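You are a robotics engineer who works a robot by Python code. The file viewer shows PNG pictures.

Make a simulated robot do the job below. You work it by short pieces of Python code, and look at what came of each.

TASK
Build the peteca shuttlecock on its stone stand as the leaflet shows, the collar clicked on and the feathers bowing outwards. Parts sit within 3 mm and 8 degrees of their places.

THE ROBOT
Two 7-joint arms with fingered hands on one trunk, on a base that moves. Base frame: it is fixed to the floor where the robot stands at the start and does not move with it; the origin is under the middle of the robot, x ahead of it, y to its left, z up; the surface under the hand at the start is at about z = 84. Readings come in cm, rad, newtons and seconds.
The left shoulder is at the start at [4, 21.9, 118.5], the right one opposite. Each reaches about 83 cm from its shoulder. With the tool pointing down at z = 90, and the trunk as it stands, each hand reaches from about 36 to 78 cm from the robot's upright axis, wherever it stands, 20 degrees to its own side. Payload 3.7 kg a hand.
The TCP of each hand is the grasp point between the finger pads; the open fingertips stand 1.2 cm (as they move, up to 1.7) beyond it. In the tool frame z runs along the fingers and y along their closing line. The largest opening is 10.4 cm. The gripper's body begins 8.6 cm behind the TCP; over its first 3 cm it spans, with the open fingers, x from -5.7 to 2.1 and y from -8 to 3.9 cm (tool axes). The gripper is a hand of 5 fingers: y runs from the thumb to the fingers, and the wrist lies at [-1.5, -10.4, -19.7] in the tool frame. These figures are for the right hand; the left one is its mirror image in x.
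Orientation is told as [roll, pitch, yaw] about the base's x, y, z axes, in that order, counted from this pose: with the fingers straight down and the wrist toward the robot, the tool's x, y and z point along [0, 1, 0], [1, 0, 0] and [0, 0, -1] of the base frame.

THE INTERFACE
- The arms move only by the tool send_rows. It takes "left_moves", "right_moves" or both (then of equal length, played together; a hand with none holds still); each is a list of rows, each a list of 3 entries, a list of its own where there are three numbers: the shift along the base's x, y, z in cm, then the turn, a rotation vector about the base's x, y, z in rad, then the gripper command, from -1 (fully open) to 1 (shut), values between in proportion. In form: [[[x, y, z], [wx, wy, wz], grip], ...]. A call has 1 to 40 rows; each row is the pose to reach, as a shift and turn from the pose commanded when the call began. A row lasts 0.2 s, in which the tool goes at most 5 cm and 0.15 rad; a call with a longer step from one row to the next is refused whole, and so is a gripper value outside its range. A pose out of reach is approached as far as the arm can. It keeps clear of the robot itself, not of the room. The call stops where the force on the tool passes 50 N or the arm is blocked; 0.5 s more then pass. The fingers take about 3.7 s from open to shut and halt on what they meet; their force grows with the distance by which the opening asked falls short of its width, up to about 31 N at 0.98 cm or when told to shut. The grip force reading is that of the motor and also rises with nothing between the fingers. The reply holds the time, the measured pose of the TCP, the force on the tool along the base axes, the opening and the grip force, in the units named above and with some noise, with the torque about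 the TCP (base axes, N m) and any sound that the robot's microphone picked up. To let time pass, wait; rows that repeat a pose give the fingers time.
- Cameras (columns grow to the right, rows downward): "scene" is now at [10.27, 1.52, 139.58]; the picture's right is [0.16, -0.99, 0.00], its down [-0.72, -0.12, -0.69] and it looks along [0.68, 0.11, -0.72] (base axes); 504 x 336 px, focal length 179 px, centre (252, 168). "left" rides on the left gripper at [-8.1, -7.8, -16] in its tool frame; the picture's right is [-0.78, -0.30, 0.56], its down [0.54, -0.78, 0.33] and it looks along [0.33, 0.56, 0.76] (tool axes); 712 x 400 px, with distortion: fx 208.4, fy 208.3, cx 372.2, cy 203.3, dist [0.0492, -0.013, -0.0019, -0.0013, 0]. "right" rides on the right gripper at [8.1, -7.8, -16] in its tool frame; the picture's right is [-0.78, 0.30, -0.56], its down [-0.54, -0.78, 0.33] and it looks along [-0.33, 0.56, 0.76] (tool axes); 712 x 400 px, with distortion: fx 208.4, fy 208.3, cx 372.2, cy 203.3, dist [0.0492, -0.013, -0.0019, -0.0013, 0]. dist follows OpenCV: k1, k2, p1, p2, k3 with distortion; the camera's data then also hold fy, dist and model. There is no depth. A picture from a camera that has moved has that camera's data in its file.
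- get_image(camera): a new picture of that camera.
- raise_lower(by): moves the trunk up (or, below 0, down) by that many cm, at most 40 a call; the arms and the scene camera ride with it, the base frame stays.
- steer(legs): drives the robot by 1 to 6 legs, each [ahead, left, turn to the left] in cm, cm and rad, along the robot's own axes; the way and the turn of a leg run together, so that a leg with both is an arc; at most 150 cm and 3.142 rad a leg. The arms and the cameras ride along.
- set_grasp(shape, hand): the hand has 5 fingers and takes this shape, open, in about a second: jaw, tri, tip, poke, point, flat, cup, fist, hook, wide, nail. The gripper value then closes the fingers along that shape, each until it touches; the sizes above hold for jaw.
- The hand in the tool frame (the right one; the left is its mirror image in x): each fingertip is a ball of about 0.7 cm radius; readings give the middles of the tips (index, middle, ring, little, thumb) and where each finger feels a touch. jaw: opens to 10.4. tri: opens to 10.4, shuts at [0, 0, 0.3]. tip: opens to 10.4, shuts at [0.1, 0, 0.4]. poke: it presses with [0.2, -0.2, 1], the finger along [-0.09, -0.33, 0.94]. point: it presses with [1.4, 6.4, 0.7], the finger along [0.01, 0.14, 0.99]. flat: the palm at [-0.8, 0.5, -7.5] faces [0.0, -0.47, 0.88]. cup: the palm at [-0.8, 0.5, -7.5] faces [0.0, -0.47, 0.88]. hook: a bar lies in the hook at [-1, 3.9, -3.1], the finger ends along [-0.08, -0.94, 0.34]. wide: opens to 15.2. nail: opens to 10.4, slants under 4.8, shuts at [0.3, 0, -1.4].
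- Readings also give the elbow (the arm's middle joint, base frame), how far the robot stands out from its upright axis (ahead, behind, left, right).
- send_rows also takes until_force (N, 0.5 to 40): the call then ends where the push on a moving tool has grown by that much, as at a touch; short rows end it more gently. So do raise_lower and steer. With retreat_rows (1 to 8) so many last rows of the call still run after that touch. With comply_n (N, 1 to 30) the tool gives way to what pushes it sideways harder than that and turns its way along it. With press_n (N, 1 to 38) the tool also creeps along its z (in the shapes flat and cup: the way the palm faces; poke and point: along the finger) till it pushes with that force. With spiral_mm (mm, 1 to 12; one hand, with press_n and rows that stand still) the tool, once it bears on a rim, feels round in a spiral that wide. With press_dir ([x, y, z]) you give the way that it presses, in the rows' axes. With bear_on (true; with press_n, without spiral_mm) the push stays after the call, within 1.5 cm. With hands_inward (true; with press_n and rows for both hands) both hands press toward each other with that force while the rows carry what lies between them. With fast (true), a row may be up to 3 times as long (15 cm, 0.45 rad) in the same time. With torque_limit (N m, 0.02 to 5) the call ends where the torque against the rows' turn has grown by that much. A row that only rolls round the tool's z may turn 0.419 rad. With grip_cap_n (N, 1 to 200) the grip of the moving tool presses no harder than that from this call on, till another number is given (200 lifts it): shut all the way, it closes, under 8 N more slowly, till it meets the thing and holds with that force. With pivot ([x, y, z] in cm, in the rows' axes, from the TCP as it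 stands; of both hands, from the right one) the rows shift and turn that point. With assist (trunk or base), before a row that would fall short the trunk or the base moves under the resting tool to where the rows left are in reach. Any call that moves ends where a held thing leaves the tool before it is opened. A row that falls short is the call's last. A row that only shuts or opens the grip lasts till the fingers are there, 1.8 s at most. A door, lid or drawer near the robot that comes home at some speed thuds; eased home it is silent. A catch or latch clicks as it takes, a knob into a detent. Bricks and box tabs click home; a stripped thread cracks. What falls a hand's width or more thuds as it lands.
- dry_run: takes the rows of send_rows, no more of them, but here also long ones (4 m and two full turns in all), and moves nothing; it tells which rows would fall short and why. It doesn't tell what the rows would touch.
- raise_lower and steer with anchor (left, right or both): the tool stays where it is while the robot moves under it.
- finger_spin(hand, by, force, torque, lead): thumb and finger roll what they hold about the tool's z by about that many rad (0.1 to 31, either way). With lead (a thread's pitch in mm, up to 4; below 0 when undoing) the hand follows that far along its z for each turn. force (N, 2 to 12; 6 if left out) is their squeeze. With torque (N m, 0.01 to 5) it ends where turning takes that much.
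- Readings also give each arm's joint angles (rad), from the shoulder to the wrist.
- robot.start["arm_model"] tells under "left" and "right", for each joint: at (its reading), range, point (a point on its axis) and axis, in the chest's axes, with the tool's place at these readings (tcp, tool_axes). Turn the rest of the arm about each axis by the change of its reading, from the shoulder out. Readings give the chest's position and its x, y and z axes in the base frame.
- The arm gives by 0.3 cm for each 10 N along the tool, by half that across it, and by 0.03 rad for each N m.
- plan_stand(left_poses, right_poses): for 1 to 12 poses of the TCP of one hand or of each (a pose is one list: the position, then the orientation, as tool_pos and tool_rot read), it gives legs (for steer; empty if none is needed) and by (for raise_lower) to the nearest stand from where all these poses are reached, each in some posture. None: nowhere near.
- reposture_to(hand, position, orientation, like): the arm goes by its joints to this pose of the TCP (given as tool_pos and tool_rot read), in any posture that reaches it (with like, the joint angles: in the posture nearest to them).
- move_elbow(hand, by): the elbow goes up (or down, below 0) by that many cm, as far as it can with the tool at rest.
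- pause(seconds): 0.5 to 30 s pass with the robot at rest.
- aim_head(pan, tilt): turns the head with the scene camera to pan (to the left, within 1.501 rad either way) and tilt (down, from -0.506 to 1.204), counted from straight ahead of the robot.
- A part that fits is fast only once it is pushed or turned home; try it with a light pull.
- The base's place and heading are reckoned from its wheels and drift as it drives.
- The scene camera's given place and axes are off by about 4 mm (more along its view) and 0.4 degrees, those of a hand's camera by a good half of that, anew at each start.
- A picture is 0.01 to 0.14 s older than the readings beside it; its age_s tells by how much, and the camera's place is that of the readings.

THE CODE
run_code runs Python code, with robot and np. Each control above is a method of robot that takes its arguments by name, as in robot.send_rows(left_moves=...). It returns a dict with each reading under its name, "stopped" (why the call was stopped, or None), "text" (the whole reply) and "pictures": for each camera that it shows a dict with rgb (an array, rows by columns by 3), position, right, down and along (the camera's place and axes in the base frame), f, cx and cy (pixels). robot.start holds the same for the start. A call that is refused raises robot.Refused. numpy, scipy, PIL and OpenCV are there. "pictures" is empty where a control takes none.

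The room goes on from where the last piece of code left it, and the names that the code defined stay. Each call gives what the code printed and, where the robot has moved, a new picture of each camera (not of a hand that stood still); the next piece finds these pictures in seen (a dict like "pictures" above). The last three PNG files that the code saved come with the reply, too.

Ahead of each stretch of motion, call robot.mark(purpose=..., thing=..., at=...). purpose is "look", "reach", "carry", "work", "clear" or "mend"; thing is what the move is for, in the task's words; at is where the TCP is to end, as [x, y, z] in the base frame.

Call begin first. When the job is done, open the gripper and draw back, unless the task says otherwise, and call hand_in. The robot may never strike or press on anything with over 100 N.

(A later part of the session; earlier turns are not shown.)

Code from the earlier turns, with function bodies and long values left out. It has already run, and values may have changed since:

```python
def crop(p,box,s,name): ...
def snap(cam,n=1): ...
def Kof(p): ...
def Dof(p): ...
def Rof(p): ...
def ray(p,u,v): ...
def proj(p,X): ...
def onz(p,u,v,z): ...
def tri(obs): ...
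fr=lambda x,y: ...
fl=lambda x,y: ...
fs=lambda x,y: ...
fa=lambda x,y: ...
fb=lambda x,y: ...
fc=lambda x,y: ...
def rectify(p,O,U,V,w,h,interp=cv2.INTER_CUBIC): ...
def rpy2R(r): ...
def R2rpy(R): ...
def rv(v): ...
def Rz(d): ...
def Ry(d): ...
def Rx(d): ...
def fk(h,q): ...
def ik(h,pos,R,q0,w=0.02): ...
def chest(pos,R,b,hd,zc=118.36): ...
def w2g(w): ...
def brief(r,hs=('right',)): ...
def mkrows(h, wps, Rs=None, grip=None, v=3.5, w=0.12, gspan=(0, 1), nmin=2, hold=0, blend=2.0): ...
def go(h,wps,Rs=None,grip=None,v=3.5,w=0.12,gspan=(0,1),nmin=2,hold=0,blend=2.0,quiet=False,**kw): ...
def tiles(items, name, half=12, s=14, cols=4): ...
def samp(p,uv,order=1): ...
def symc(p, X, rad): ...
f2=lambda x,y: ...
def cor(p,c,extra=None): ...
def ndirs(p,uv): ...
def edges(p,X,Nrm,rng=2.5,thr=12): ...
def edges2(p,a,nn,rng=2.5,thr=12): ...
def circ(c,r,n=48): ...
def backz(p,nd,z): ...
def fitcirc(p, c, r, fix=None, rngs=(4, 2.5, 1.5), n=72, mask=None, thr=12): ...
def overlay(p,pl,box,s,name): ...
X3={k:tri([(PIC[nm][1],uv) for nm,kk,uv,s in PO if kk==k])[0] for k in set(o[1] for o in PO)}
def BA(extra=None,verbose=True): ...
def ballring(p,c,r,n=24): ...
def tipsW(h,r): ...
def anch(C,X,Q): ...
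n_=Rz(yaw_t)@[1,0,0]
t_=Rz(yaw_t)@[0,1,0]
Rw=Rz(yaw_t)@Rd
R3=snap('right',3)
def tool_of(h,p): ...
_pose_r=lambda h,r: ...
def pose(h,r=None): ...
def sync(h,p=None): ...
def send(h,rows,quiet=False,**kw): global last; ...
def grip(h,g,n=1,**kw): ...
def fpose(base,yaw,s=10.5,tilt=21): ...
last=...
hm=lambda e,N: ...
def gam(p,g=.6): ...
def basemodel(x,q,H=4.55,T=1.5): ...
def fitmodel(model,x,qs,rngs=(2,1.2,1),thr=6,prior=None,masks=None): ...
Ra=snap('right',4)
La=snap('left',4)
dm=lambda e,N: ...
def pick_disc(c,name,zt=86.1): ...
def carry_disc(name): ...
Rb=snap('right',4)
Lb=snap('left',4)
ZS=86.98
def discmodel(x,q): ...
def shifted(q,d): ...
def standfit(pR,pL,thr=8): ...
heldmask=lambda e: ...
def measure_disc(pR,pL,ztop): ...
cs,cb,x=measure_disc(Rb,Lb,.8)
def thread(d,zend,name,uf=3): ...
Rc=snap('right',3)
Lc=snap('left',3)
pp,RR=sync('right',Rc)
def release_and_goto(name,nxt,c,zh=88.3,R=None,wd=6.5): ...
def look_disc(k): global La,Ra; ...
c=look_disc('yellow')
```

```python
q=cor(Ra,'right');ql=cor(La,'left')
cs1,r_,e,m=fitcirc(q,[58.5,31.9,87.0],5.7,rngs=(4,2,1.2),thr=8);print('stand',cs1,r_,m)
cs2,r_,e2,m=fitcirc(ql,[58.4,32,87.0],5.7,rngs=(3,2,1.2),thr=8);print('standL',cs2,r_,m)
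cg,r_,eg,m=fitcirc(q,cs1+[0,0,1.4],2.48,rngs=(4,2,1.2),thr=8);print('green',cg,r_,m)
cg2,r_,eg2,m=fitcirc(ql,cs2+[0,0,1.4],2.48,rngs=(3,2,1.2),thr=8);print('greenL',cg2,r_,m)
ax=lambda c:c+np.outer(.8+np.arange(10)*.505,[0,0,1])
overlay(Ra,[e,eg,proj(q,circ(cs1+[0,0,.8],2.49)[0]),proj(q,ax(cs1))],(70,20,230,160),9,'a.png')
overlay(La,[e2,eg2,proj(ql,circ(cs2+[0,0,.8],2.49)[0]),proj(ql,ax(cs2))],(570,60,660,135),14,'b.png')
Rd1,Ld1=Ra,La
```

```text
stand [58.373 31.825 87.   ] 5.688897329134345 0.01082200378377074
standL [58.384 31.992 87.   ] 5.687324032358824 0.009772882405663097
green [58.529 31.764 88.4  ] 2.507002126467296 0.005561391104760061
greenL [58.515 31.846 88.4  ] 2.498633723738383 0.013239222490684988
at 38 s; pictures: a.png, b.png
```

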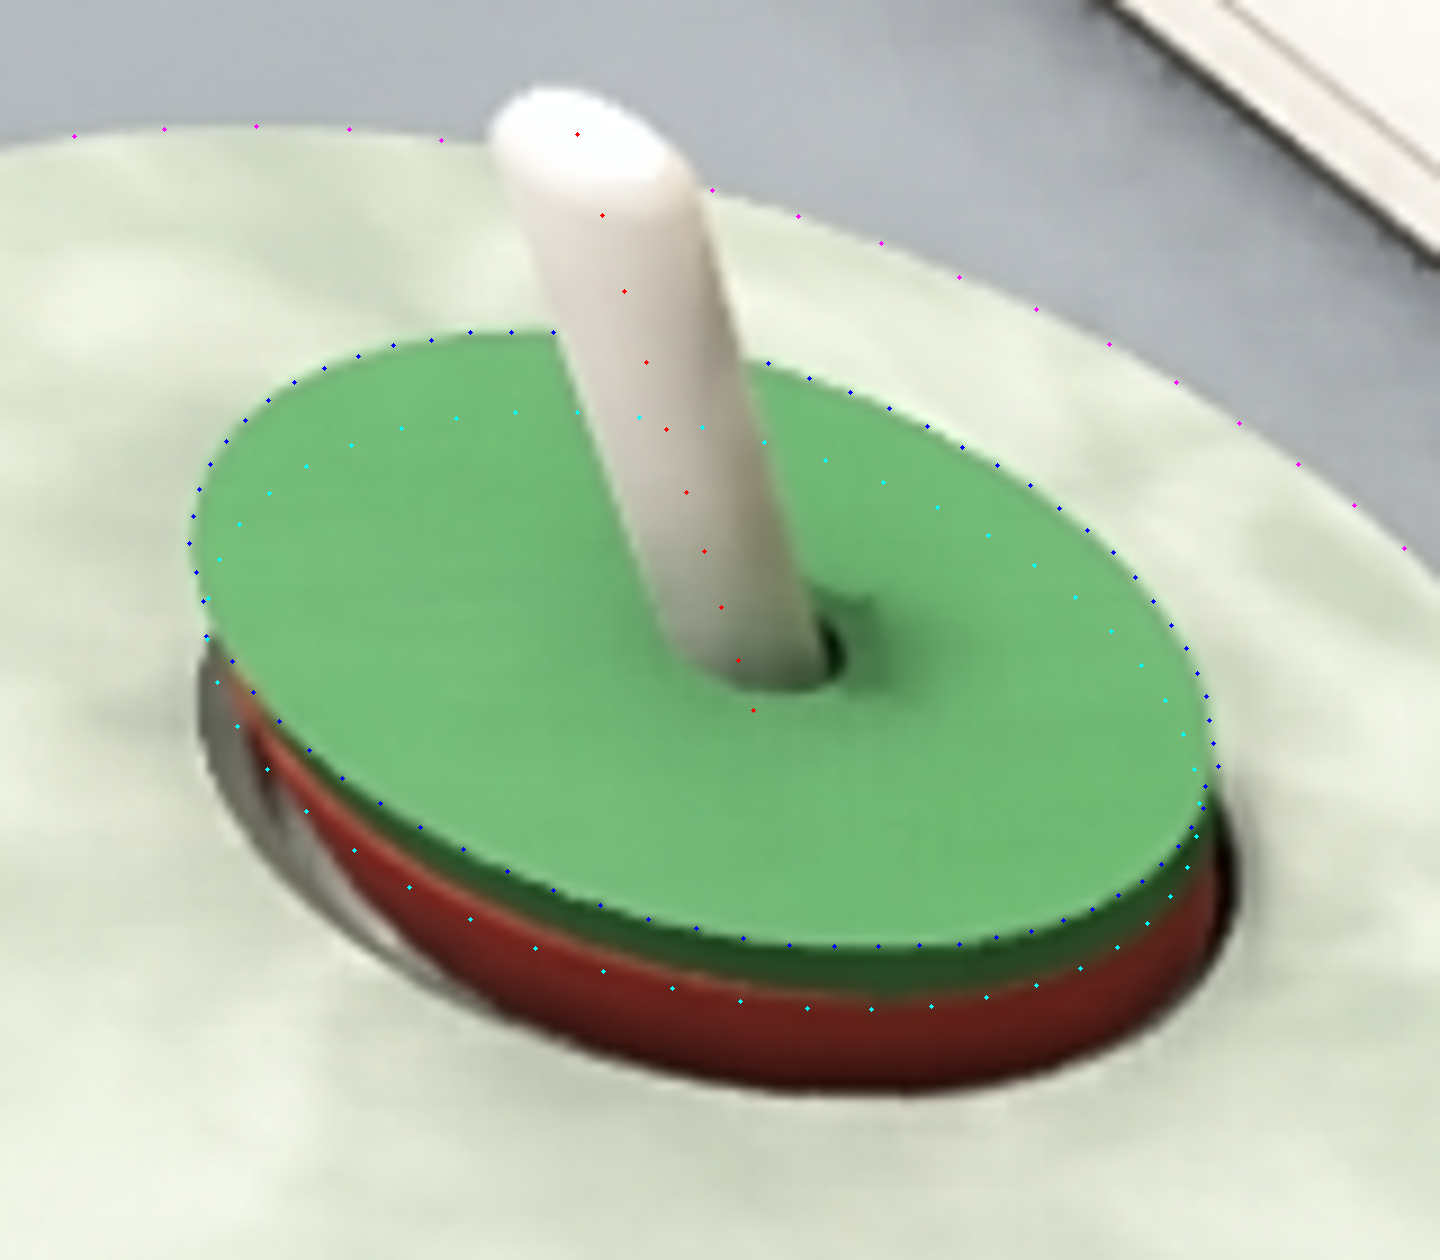

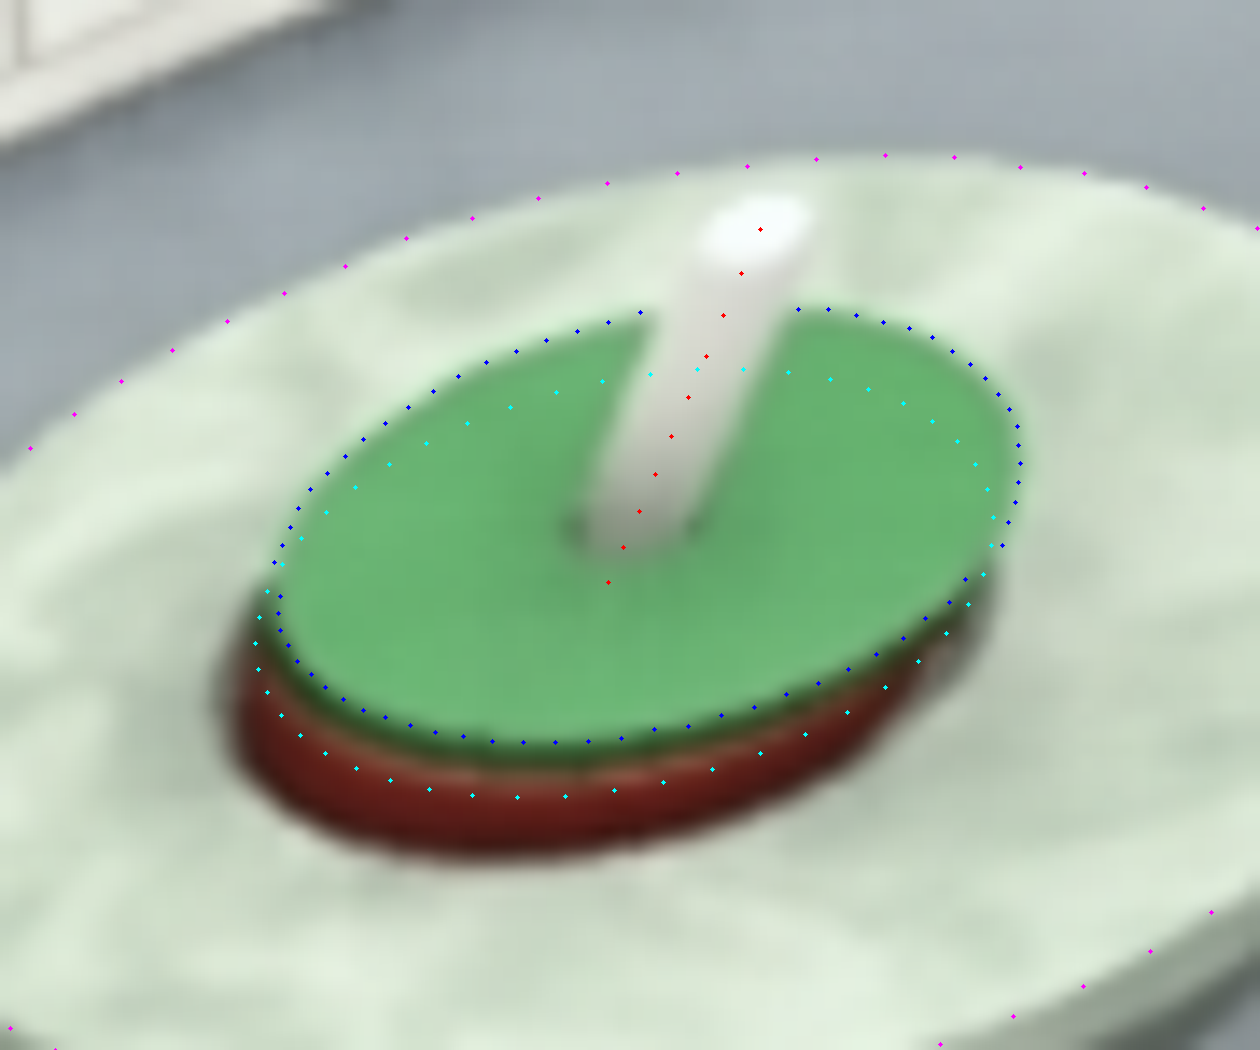

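```python
def ringmodel(R):
    def m(x,q):
        M=rv([x[3],x[4],0]);X,N=circ([0,0,0],R,90);return X@M.T+x[:3],np.cross([0,0,1.],N)@M.T
    return m
ql2=shifted(ql,cs1-cs2)
xs,es,sd=fitmodel(ringmodel(5.69),[*cs1,0,0],[q,ql2]);print(xs[:3],np.degrees(xs[3:]),np.degrees(sd[3:]))
xg,es,sd=fitmodel(ringmodel(2.49),[*cg,0,0],[q,ql2]);print(xg[:3]-xs[:3],np.degrees(xg[3:]),np.degrees(sd[3:]))
def postmodel(x,q):
    c=np.array([x[0],x[1],87.85]);M=rv([x[2],x[3],0]);d=q['position']-c;az=np.arctan2(d[1],d[0]);z=np.linspace(1,4,14)
    X=np.vstack([np.c_[x[4]*np.cos(az+sg*1.55)+0*z,x[4]*np.sin(az+sg*1.55)+0*z,z] for sg in(1,-1)]);return X@M.T+c,np.tile([0,0,1.],(28,1))
xp,es,sd=fitmodel(postmodel,[*cs1[:2],0,0,.39],[q,ql2]);print(xp[:2]-xs[:2],np.degrees(xp[2:4]),xp[4],np.degrees(sd[2:4]))
print('post top',tri([(q,(70+572/9,20+130/9)),(ql2,(570+759/14,60+224/14))]),xs[:3])
```

```text
[58.374 31.827 86.989] [-0.116 -0.225] [0.072 0.076]
[ 0.089 -0.093  1.494] [-0.051 -0.357] [0.131 0.146]
[ 0.069 -0.022] [ 0.146 -0.589] 0.39610442937595935 [0.328 0.499]
post top (array([58.383, 31.834, 92.384]), [array([ 0.3, -0.4]), array([0. , 0.2])]) [58.374 31.827 86.989]
at 38 s; pictures: none, as the robot has not moved
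```

```python
post=np.array([58.54,31.88,92.42])
if pick_disc(c,'yellow'): carry_disc('yellow')
Rb=snap('right',4);Lb=snap('left',4);pp,RR=sync('right',Rb);print(pp)
cs,cb,x=measure_disc(Rb,Lb,1.49)
```

```text
[50.87, 15.28, 86.15] [50.778 15.256 86.1  ] 4.18 [[0.76, 2.06, 0.4], [-0.8, 2.08, 0.47], None, None, [-0.05, -2.59, 0.31]] [0.18, 0.06, -0.09]
4.18 [[0.78, 2.07, 0.33], [-0.8, 2.07, 0.36], None, None, [0.04, -2.61, 0.3]]
[58.71  32.019 93.916]
stand [58.475 31.829 87.023] stack [58.558 31.762 88.513] held [58.518 32.08  93.98 ] tilt [-0.041  0.149] sd [0.021 0.028 0.045] in tool [-0.01  -0.201 -0.064]
at 44 s; pictures: scene, right, a.png, b.png
```

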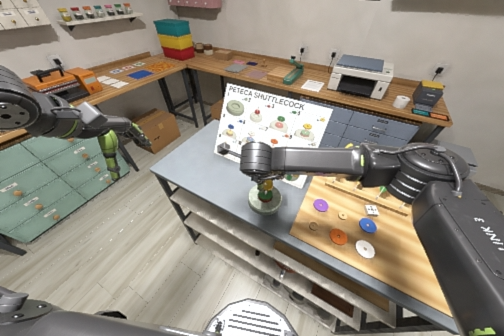

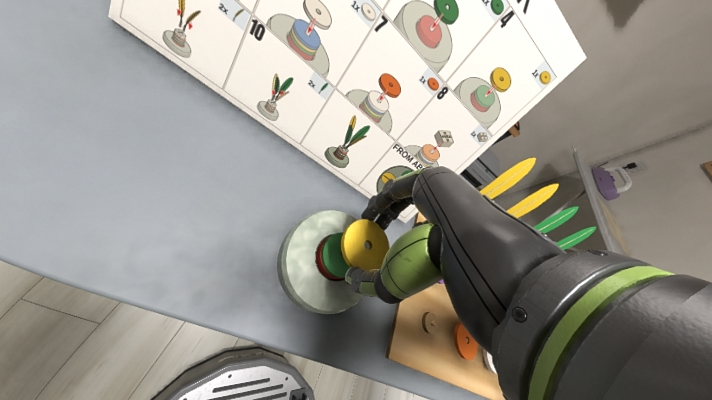

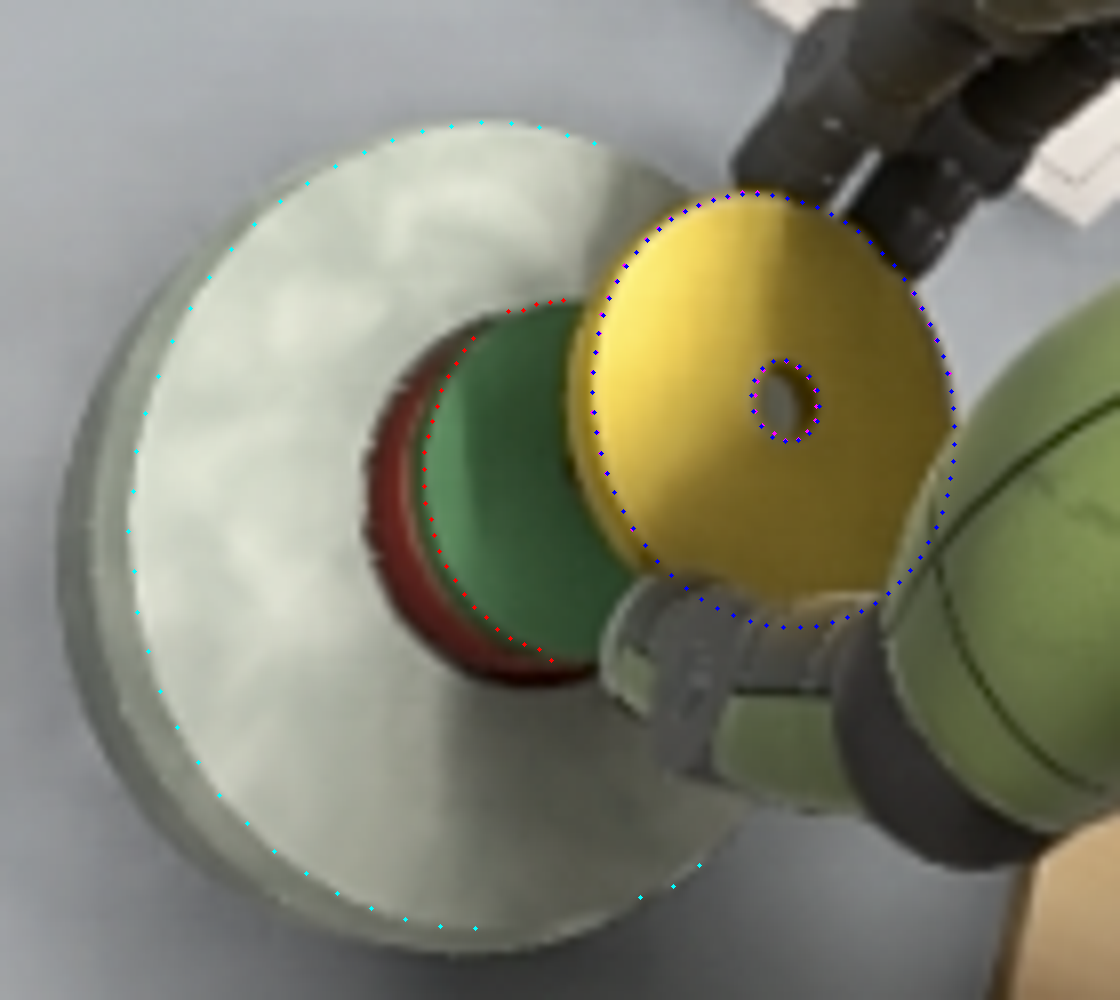

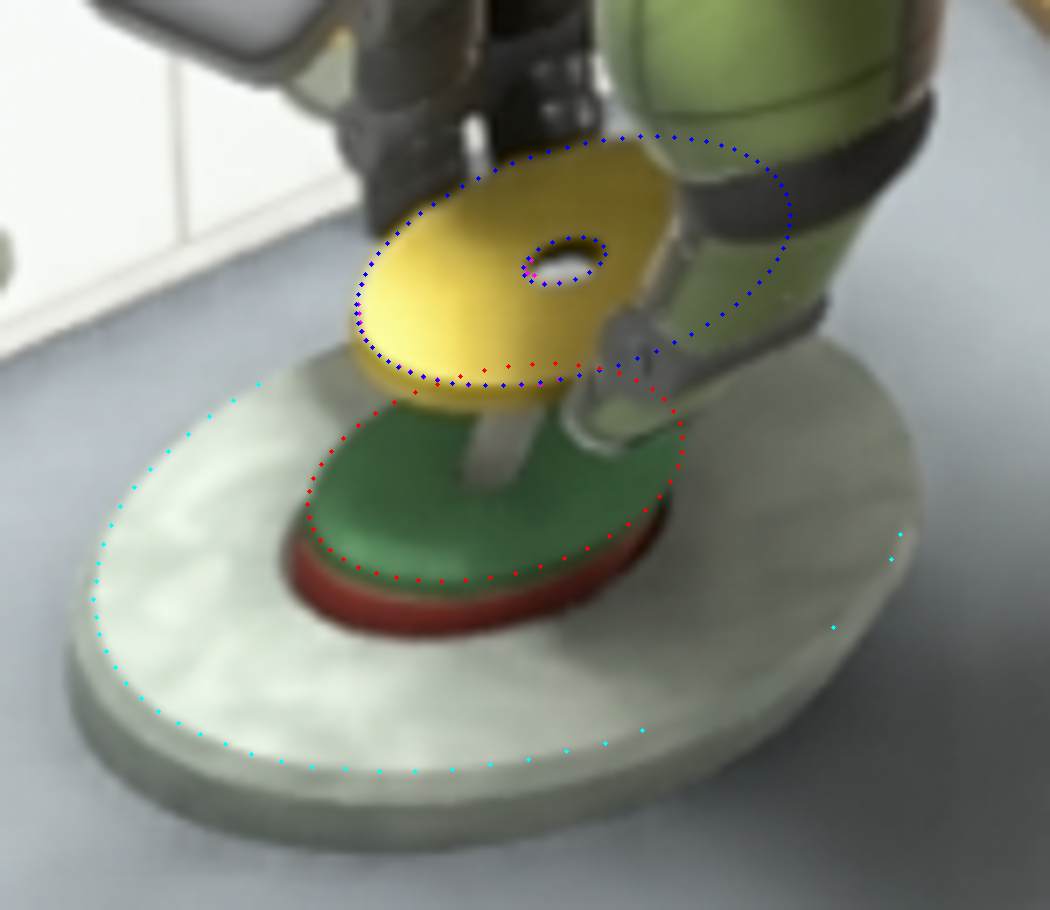

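```python
PO_=np.array([.04,-.01,0])
r=thread(cs+PO_-x[:3],88.85,'yellow disc')
if r['right_tool_pos'][2]<89.45:
    sync('right')
    release_and_goto('yellow disc','blue disc',X3['blue']+[0,-.07,0])
    c=look_disc('blue')
```

```text
clock: 47.7
right_tool_pos: [58.78, 31.68, 89.18]
right_tool_rot: [0.0, -0.002, -0.354]
right_ft_force: [0.4, 0.6, 0.7]
right_torque: [0.01, 0.02, -0.01]
right_width: 4.12
right_grasp_force: 10.1
right_fingertips: [[0.88, 2.54, 0.36], [-0.7, 2.64, 0.4], [-2.5, -0.43, -6.55], [-3.72, -0.53, -6.95], [-0.06, -3.2, 0.25]]
right_touch: [[0.69, 2.13, 0.38], [-0.82, 2.11, 0.43], -, -, [0.05, -2.6, 0.31]]
right_joint angles: [1.436, 0.143, -1.738, 1.695, -2.33, 1.648, -1.183]
right joints allow a turn about the tool's z of: [4.712, -1.396]
stopped in row 16 (right hand): the force on the tool changed by as much as was asked; the commanded pose now lies on the row's line, as far along as the tool got
aim [58.706 31.758 88.85 ]
6.56 None
[53.674 -1.91  88.211] [53.548 -1.836 86.051] 0.014162275190386708 [53.546 -1.735 86.051] [53.461 -1.737 86.051]
at 52 s; pictures: scene, right, a.png, b.png
```

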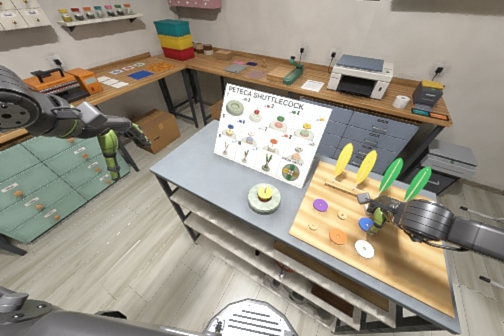

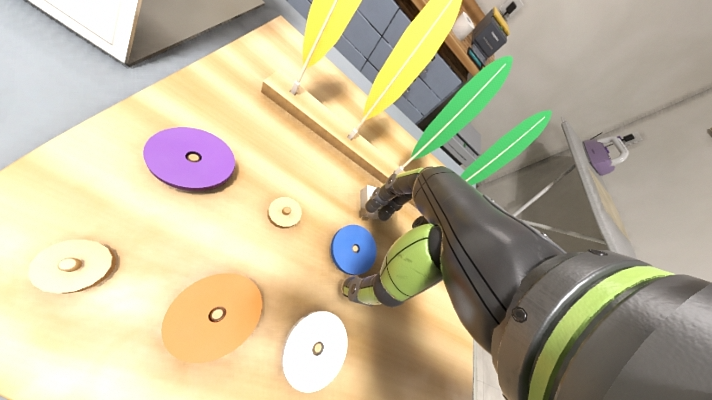

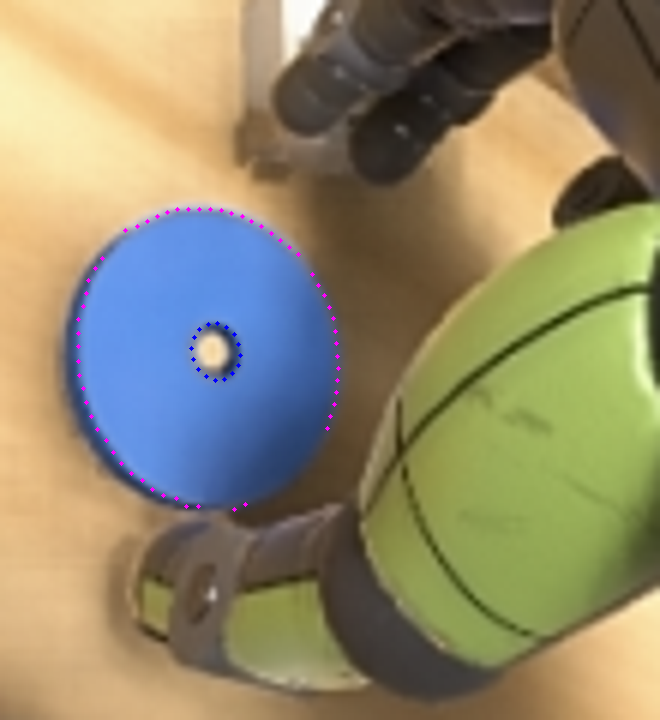

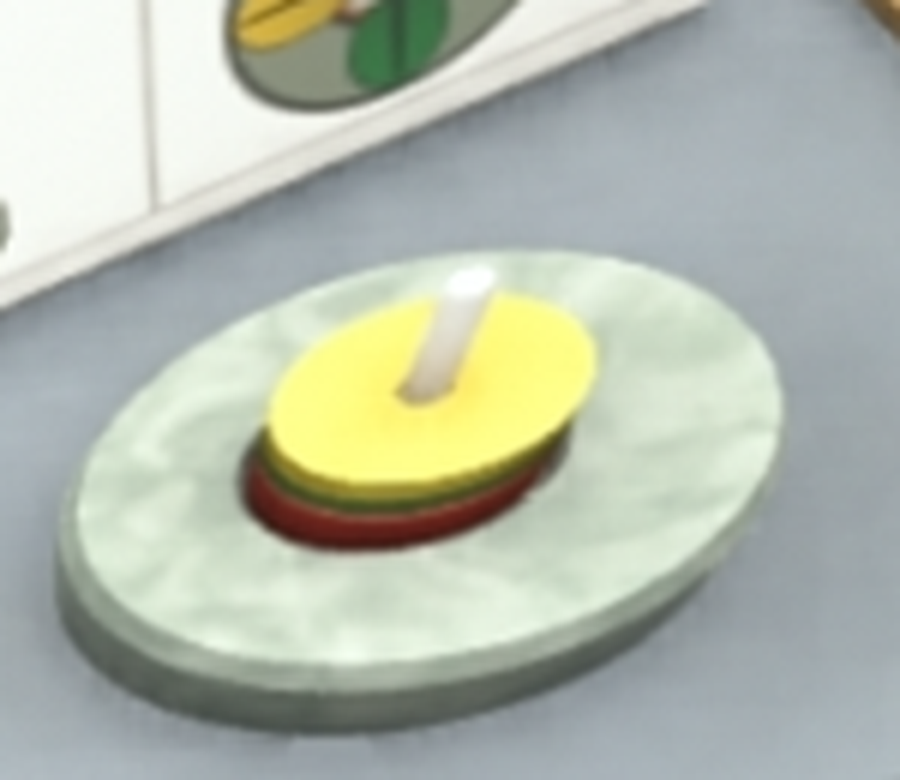

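```python
def sq(h,c=(0,0),n=9,z=0,m=.75):
    X=[];T=[]
    for k in range(4):
        M=Rz(90*k)
        for s in np.linspace(-m,m,n): X.append(M@[h,s*h,0]+[c[0],c[1],z]);T.append(M@[0,1.,0])
    return np.array(X),np.array(T)
def collarmodel(x,q,dims=None):
    H,hc,hh,d=x[6:10] if len(x)>6 else CD
    o=[sq(H,n=13,m=.85),sq(hc,n=3,m=.5)]+[sq(hh,(Rz(90*k)@[d,0,0])[:2],n=2,m=.3) for k in range(4)]
    M=rv([x[4],x[5],0])@rv([0,0,x[3]]);return np.vstack([a for a,b in o])@M.T+x[:3],np.vstack([b for a,b in o])@M.T
Q=BA(anch,verbose=False)
qs=[Q['R2'],Q['R3'],Q['R0'],Q['L0']]
xc,es,sd=fitmodel(collarmodel,[*X3['collar'],0.0,0,0,1.75,.43,.25,1.1],qs,rngs=(2.5,1.5,1,1),thr=15,prior=lambda y:y[4:6]/.002)
print(xc,np.degrees(xc[3]),sd);CD=xc[6:].copy()
overlay(R3,[es[1],proj(qs[1],collarmodel(xc,None)[0]),proj(qs[1],collarmodel(xc,None)[0][:52]-[0,0,1.6])],(255,70,315,135),14,'a.png')
cor4=np.array([xc[:3]+Rz(np.degrees(xc[3])+90*k)@[CD[0],CD[0],0] for k in range(4)])-c
print(np.c_[cor4@n_,cor4@t_])
crop(Ra,(270,60,380,150),11,'b.png');Rblue=Ra
```

```text
[59.356 -4.584 86.356  0.041 -0.    -0.001  1.712  0.438  0.266  1.077] 2.3206583848648696 [0.01  0.004 0.013 0.003 0.002 0.002 0.004 0.008 0.005 0.007]
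[[ 7.319  1.689]
 [ 4.162  0.367]
 [ 5.484 -2.791]
 [ 8.642 -1.469]]
at 52 s; pictures: a.png, b.png
```

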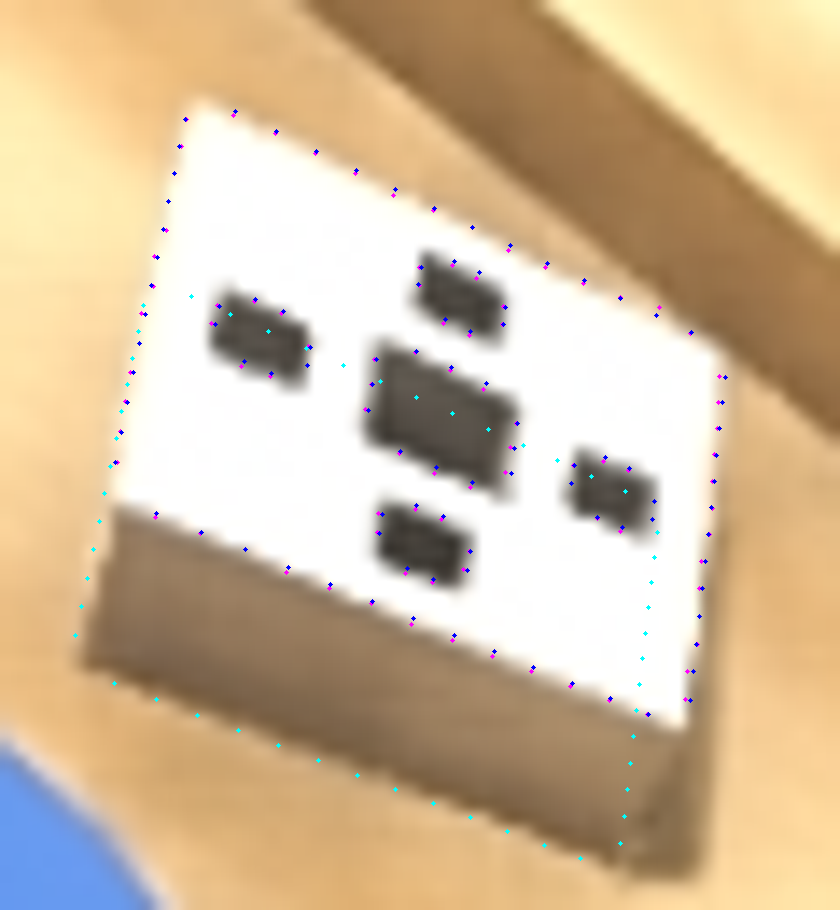

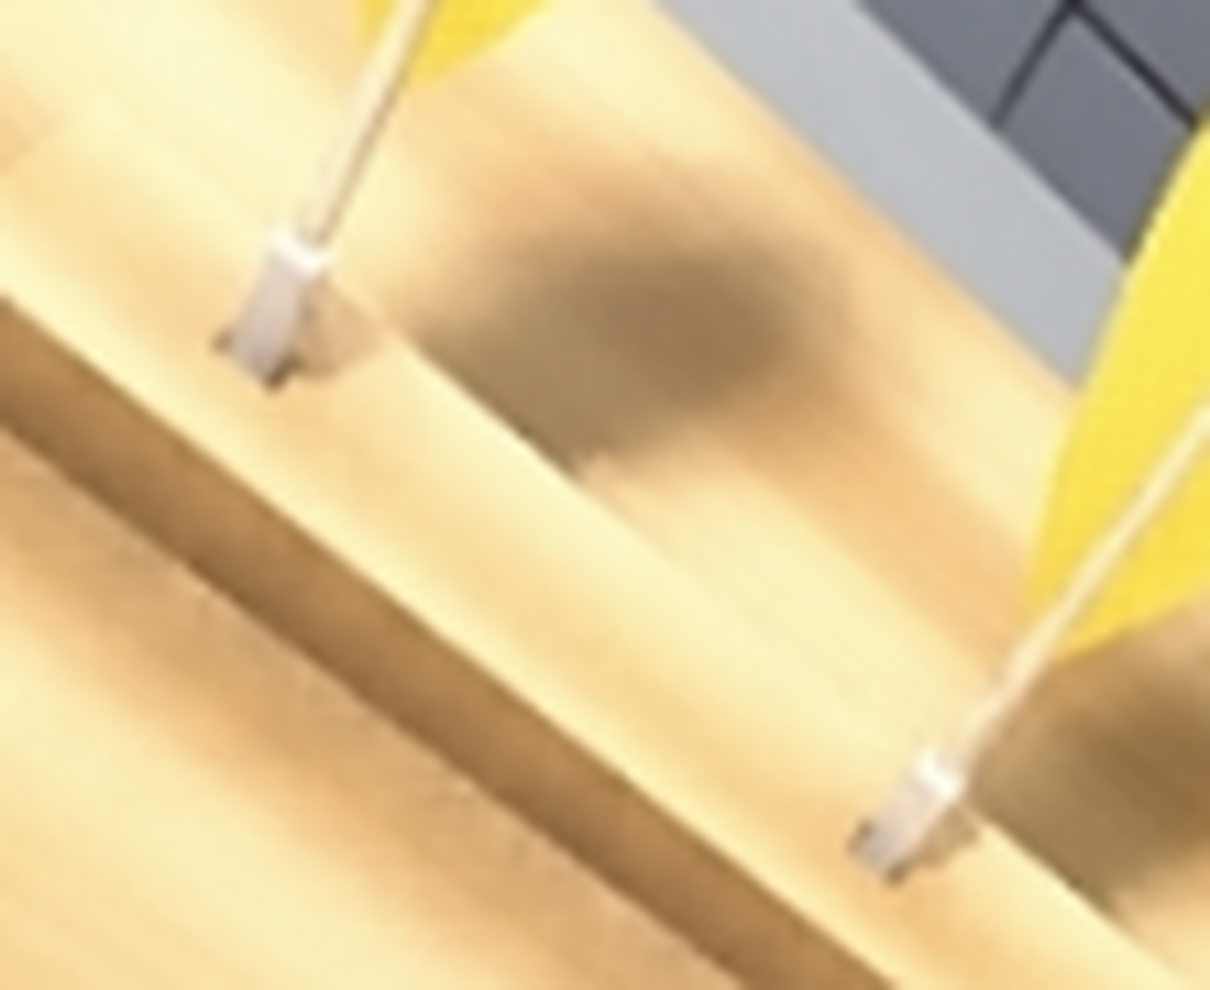

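```python
def pick_disc(c,name,zt=86.1,R=None):
    RR=Rw if R is None else R
    tg=np.array([c[0],c[1],zt])+RR@[.06,.08,0]
    robot.mark(purpose='reach',thing=name+' disc',at=[float(v) for v in tg])
    if R is None: r=go('right',[tg],[Rw],v=.9,quiet=True)
    else: r=go('right',[tg+[0,0,1.6],tg],[RR,RR],v=.8,w=.14,blend=.4,quiet=True,hold=1)
    if r['stopped']: return False
    r=grip('right',1,2,grip_cap_n=10,quiet=True);print(r['right_tool_pos'],tg,r['right_width'],r.get('right_touch'),r.get('right_mean force'))
    t=r.get('right_touch')
    return bool(t and t[0] and t[1] and t[4] and 3.6<r['right_width']<5)
post=np.array([58.56,31.78,92.42])
if pick_disc(c+[0,.03,0],'blue',R=Rz(42)@Rw): carry_disc('blue')
Rb=snap('right',4);Lb=snap('left',4);pp,RR=sync('right',Rb);print(pp)
cs,cb,x=measure_disc(Rb,Lb,2.09)
```

```text
[53.36, -1.56, 86.13] [53.6   -1.721 86.1  ] 4.04 [[0.61, 2.13, 0.41], [-0.9, 2.14, 0.44], None, None, [0.01, -2.42, 0.33]] [-0.12, 0.03, 0.04]
3.91 [[0.59, 2.11, 0.39], [-0.81, 2.1, 0.52], None, None, [0.0, -2.45, 0.26]]
[58.433 31.862 93.963]
stand [58.389 31.784 87.057] stack [58.444 31.709 89.147] held [58.219 31.772 94.032] tilt [1.548 0.203] sd [0.024 0.033 0.052] in tool [-0.16  -0.169 -0.068]
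at 62 s; pictures: scene, right, a.png, b.png
```

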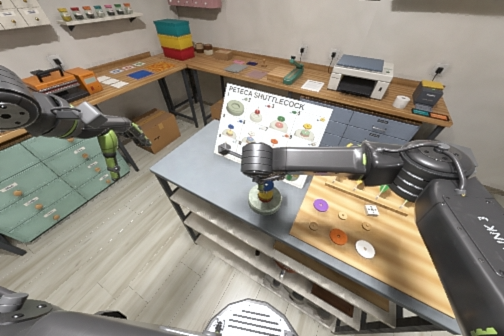

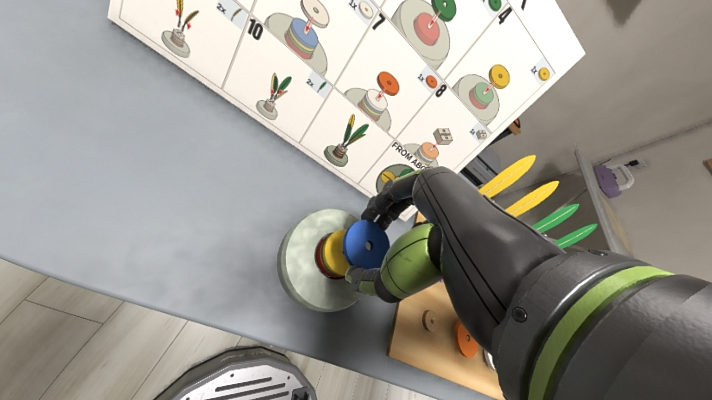

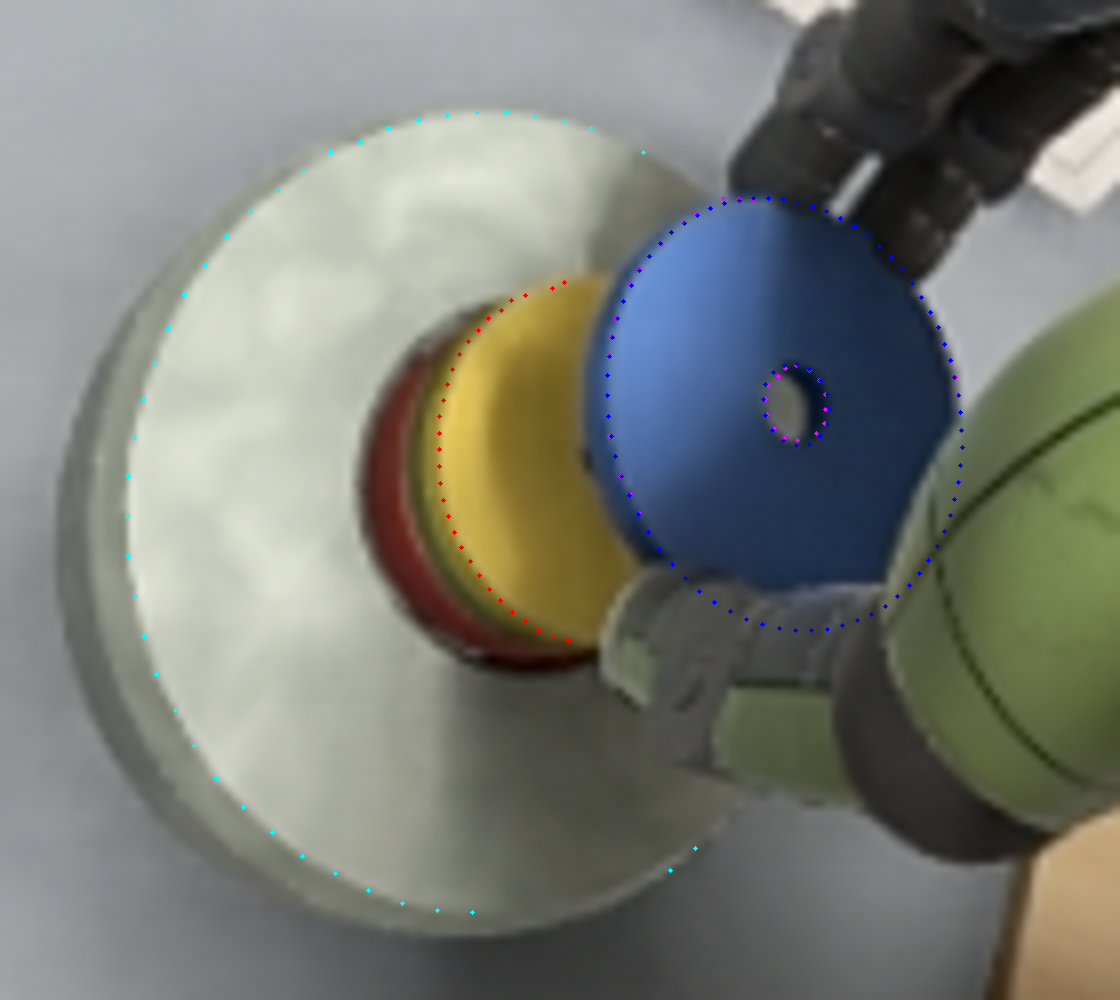

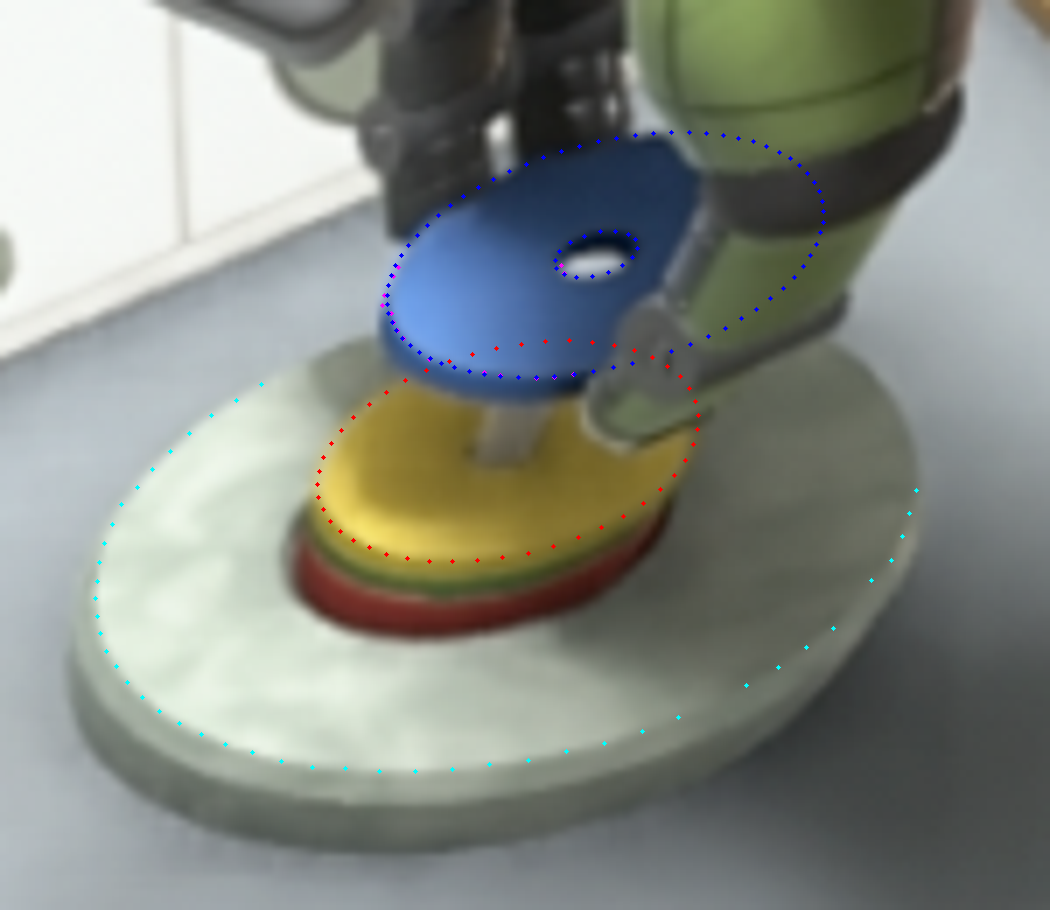

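```python
PO_=np.array([.04,-.03,0])
r=thread(cs+PO_-x[:3],89.47,'blue disc')
if r['right_tool_pos'][2]<90.05:
    sync('right')
    release_and_goto('blue disc','white disc',X3['white']+[0,-.07,0],R=Rz(20)@Rw)
    c=look_disc('white');print(last['right_joint angles'])
```

```text
clock: 66.0
right_tool_pos: [58.83, 32.03, 89.75]
right_tool_rot: [0.002, 0.002, -0.36]
right_ft_force: [0.6, 0.9, 1.2]
right_torque: [0.03, -0.04, 0.02]
right_width: 3.93
right_grasp_force: 10.7
right_fingertips: [[0.76, 2.51, 0.29], [-0.94, 2.5, 0.36], [-2.47, -0.54, -6.65], [-3.68, -0.58, -7.06], [-0.09, -3.1, 0.28]]
right_touch: [[0.61, 2.04, 0.4], [-0.87, 2.08, 0.36], -, -, [-0.11, -2.55, 0.29]]
right_joint angles: [1.466, 0.138, -1.745, 1.695, -2.295, 1.639, -1.173]
right joints allow a turn about the tool's z of: [4.712, -1.396]
stopped in row 15 (right hand): the force on the tool changed by as much as was asked; the commanded pose now lies on the row's line, as far along as the tool got
aim [58.644 31.844 89.47 ]
6.63 None
[45.601  1.006 88.248] [45.408  1.162 86.045] 0.015389867541887536 [45.407  1.159 86.045] [45.538  1.158 86.045]
[1.454, 1.47, -1.948, 2.466, -2.634, 1.035, -1.801]
at 71 s; pictures: scene, right, a.png, b.png
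```

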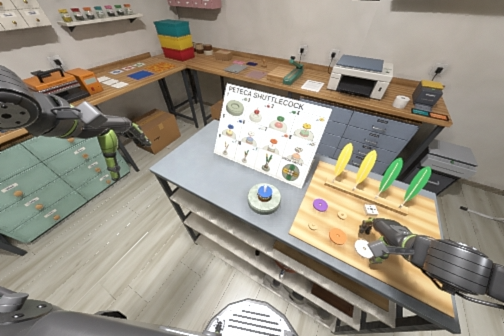

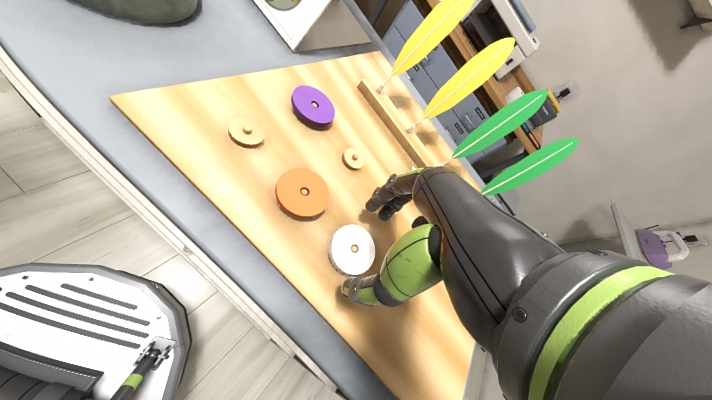

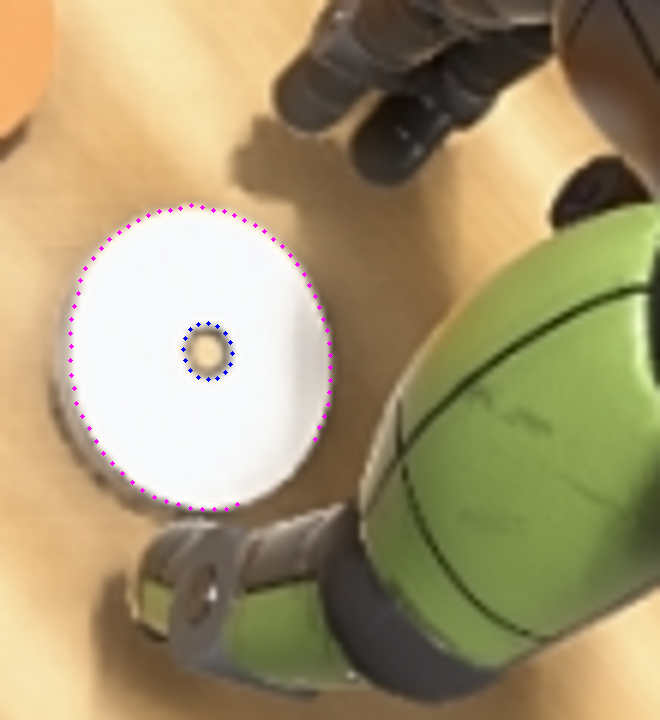

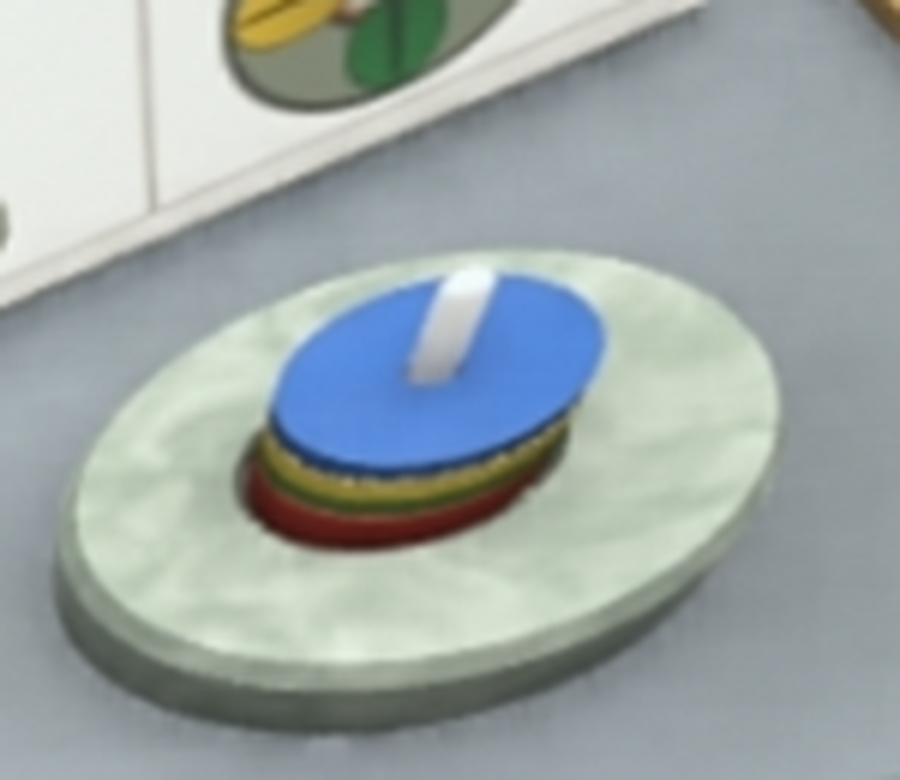

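```python
Rwhite=Ra
def pick_disc(c,name,zt=86.1):
    RR=pose('right')[1]
    tg=np.array([c[0],c[1],zt])+RR@[.08,.1,0]
    robot.mark(purpose='reach',thing=name+' disc',at=[float(v) for v in tg])
    r=go('right',[tg],v=.9,quiet=True)
    if r['stopped']: return False
    r=grip('right',1,2,grip_cap_n=10,quiet=True);print(r['right_tool_pos'],tg,r['right_width'],r.get('right_touch'),r.get('right_mean force'))
    t=r.get('right_touch')
    return bool(t and t[0] and t[1] and t[4] and 3.6<r['right_width']<5)
post=np.array([58.58,31.85,92.42])+np.r_[(c-X3['white'])[:2],0]
if pick_disc(c,'white'): carry_disc('white')
Rb=snap('right',4);Lb=snap('left',4);pp,RR=sync('right',Rb);print(pp)
cs,cb,x=measure_disc(Rb,Lb,2.69)
```

```text
[45.53, 1.23, 86.26] [45.509  1.241 86.1  ] 4.0 [[0.7, 2.08, 0.39], [-0.81, 2.03, 0.46], None, None, [-0.12, -2.69, 0.29]] [0.07, -0.1, -0.01]
4.0 [[0.73, 2.01, 0.4], [-0.74, 2.08, 0.4], None, None, [-0.09, -2.69, 0.23]]
[46.15   2.17  90.384]
Traceback (most recent call last):
  File "code40", line 15, in <module>
    cs,cb,x=measure_disc(Rb,Lb,2.69)
            ~~~~~~~~~~~~^^^^^^^^^^^^
  File "code30", line 15, in measure_disc
    cb,rb,eb,m=fitcirc(q,[cs[0],cs[1],cs[2]+ztop],2.49,fix='both',rngs=(1.5,1),mask=lambda e,N:e[:,0]<342,thr=8)
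               ~~~~~~~^^^^^^^^^^^^^^^^^^^^^^^^^^^^^^^^^^^^^^^^^^^^^^^^^^^^^^^^^^^^^^^^^^^^^^^^^^^^^^^^^^^^^^^^^^
  File "code9", line 33, in fitcirc
    nd=ndirs(p,e[ok])
  File "code9", line 9, in ndirs
    n=cv2.undistortPointsIter(np.array(uv,float).reshape(-1,1,2),Kof(p),Dof(p),None,None,(3,100,1e-10))[:,0]
      ~~~~~~~~~~~~~~~~~~~~~~~^^^^^^^^^^^^^^^^^^^^^^^^^^^^^^^^^^^^^^^^^^^^^^^^^^^^^^^^^^^^^^^^^^^^^^^^^^
cv2.error: OpenCV(4.12.0) /io/opencv/modules/calib3d/src/undistort.dispatch.cpp:347: error: (-215:Assertion failed) CV_IS_MAT(_src) && CV_IS_MAT(_dst) && (_src->rows == 1 || _src->cols == 1) && (_dst->rows == 1 || _dst->cols == 1) && _src->cols + _src->rows - 1 == _dst->rows + _dst->cols - 1 && (CV_MAT_TYPE(_src->type) == CV_32FC2 || CV_MAT_TYPE(_src->type) == CV_64FC2) && (CV_MAT_TYPE(_dst->type) == CV_32FC2 || CV_MAT_TYPE(_dst->type) == CV_64FC2) in function 'cvUndistortPointsInternal'
at 76 s; pictures: scene, right
```

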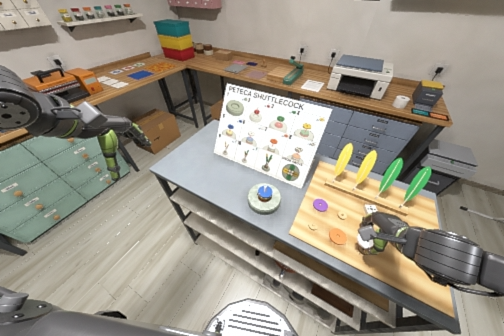

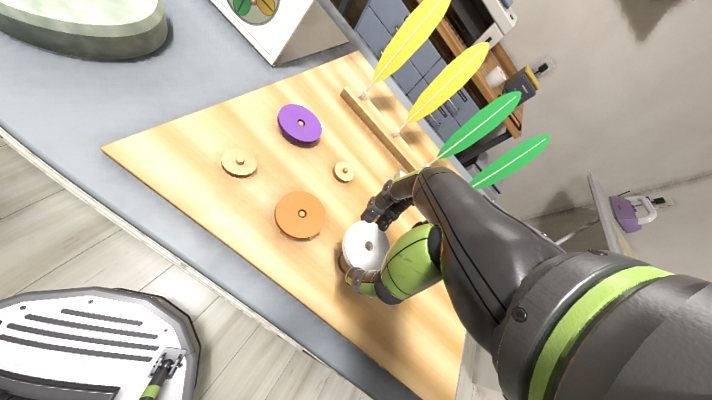

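```python
print(last['text'])
```

```text
clock: 75.8
left_tool_pos: [48.18, 64.4, 109.74]
left_tool_rot: [-0.001, 0.002, 0.0]
left_ft_force: [-0.7, -0.3, 0.2]
left_torque: [-0.02, 0.02, 0.0]
left_width: 10.36
left_grasp_force: 0.1
left_shape: jaw
left_fingertips: [[-0.58, 5.82, 0.35], [1.04, 5.9, 0.4], [2.71, 6.04, 0.0], [4.26, 5.74, -1.87], [-0.03, -5.86, 0.22]]
left_joint angles: [0.332, 1.447, 0.187, 2.29, 1.398, -1.552, 0.691]
left_elbow: [17.81, 83.15, 115.87]
right_tool_pos: [46.06, 2.26, 90.55]
right_tool_rot: [-0.006, 0.0, -0.129]
right_ft_force: [-0.2, 0.0, -0.1]
right_torque: [0.01, 0.02, -0.04]
right_width: 4.0
right_grasp_force: 10.2
right_shape: tri
right_fingertips: [[0.93, 2.54, 0.45], [-0.86, 2.62, 0.34], [-2.56, -0.44, -6.48], [-3.72, -0.66, -6.97], [0.0, -3.12, 0.29]]
right_touch: [[0.73, 2.01, 0.4], [-0.74, 2.08, 0.4], -, -, [-0.09, -2.69, 0.23]]
right_joint angles: [1.473, 1.382, -1.878, 2.512, -2.576, 1.236, -1.658]
right_elbow: [22.59, -23.57, 117.5]
right hand out of reach, approached as far as the arm can: row 4 (row 4: joint 4 at its end (1 is at the shoulder); short by 1.4 cm and 0.105 rad)
right joints allow a turn about the tool's z of: [0.0, -0.698]
trunk travel left (down, up): [-42.3, 4.8]
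robot x, y, heading: [10.89, 29.39, -0.003]
stands out: [44.7, 32.8, 60.6, 59.2]
chest position: [11.06, 29.53, 118.61]
chest axes: [[1.0, -0.0011, -0.0005], [0.0011, 1.0, -0.0002], [0.0005, 0.0002, 1.0]]
head pan, tilt: [0.162, 0.808]
at 76 s; pictures: none, as the robot has not moved
```

```python
def go(h,wps,Rs=None,grip=None,v=3.5,w=0.12,gspan=(0,1),nmin=2,hold=0,blend=2.0,quiet=False,**kw):
    rows=mkrows(h,wps,Rs,grip,v,w,gspan,nmin,hold,blend)
    if len(rows)>5:
        t=robot.dry_run(**{h+'_moves':rows})['text']
        if not t.startswith('every row is in reach'): raise RuntimeError(t)
    r=send(h,rows,quiet,**kw)
    if 'out of reach' in r['text']: sync(h);raise RuntimeError(r['text'])
    return r
p,RR=pose('right');tg=np.array([58.62,31.88,93.9])
robot.mark(purpose='carry',thing='white disc',at=list(map(float,tg)))
r=go('right',[[52,9,93.5],[57,26,95],tg+[0,0,.6],tg],[RR,Rw,Rw,Rw],v=3,blend=1.2,quiet=True)
Rb=snap('right',4);Lb=snap('left',4);pp,RR=sync('right',Rb);print(pp,R2rpy(RR))
cs,cb,x=measure_disc(Rb,Lb,2.69)
```

```text
[58.499 31.81  93.883] [ 0.011 -0.003 -0.349]
stand [58.411 31.752 87.08 ] stack [58.335 31.837 89.77 ] held [58.256 31.719 93.858] tilt [0.865 0.055] sd [0.019 0.028 0.046] in tool [-0.169 -0.197  0.023]
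at 80 s; pictures: scene, right, a.png, b.png
```

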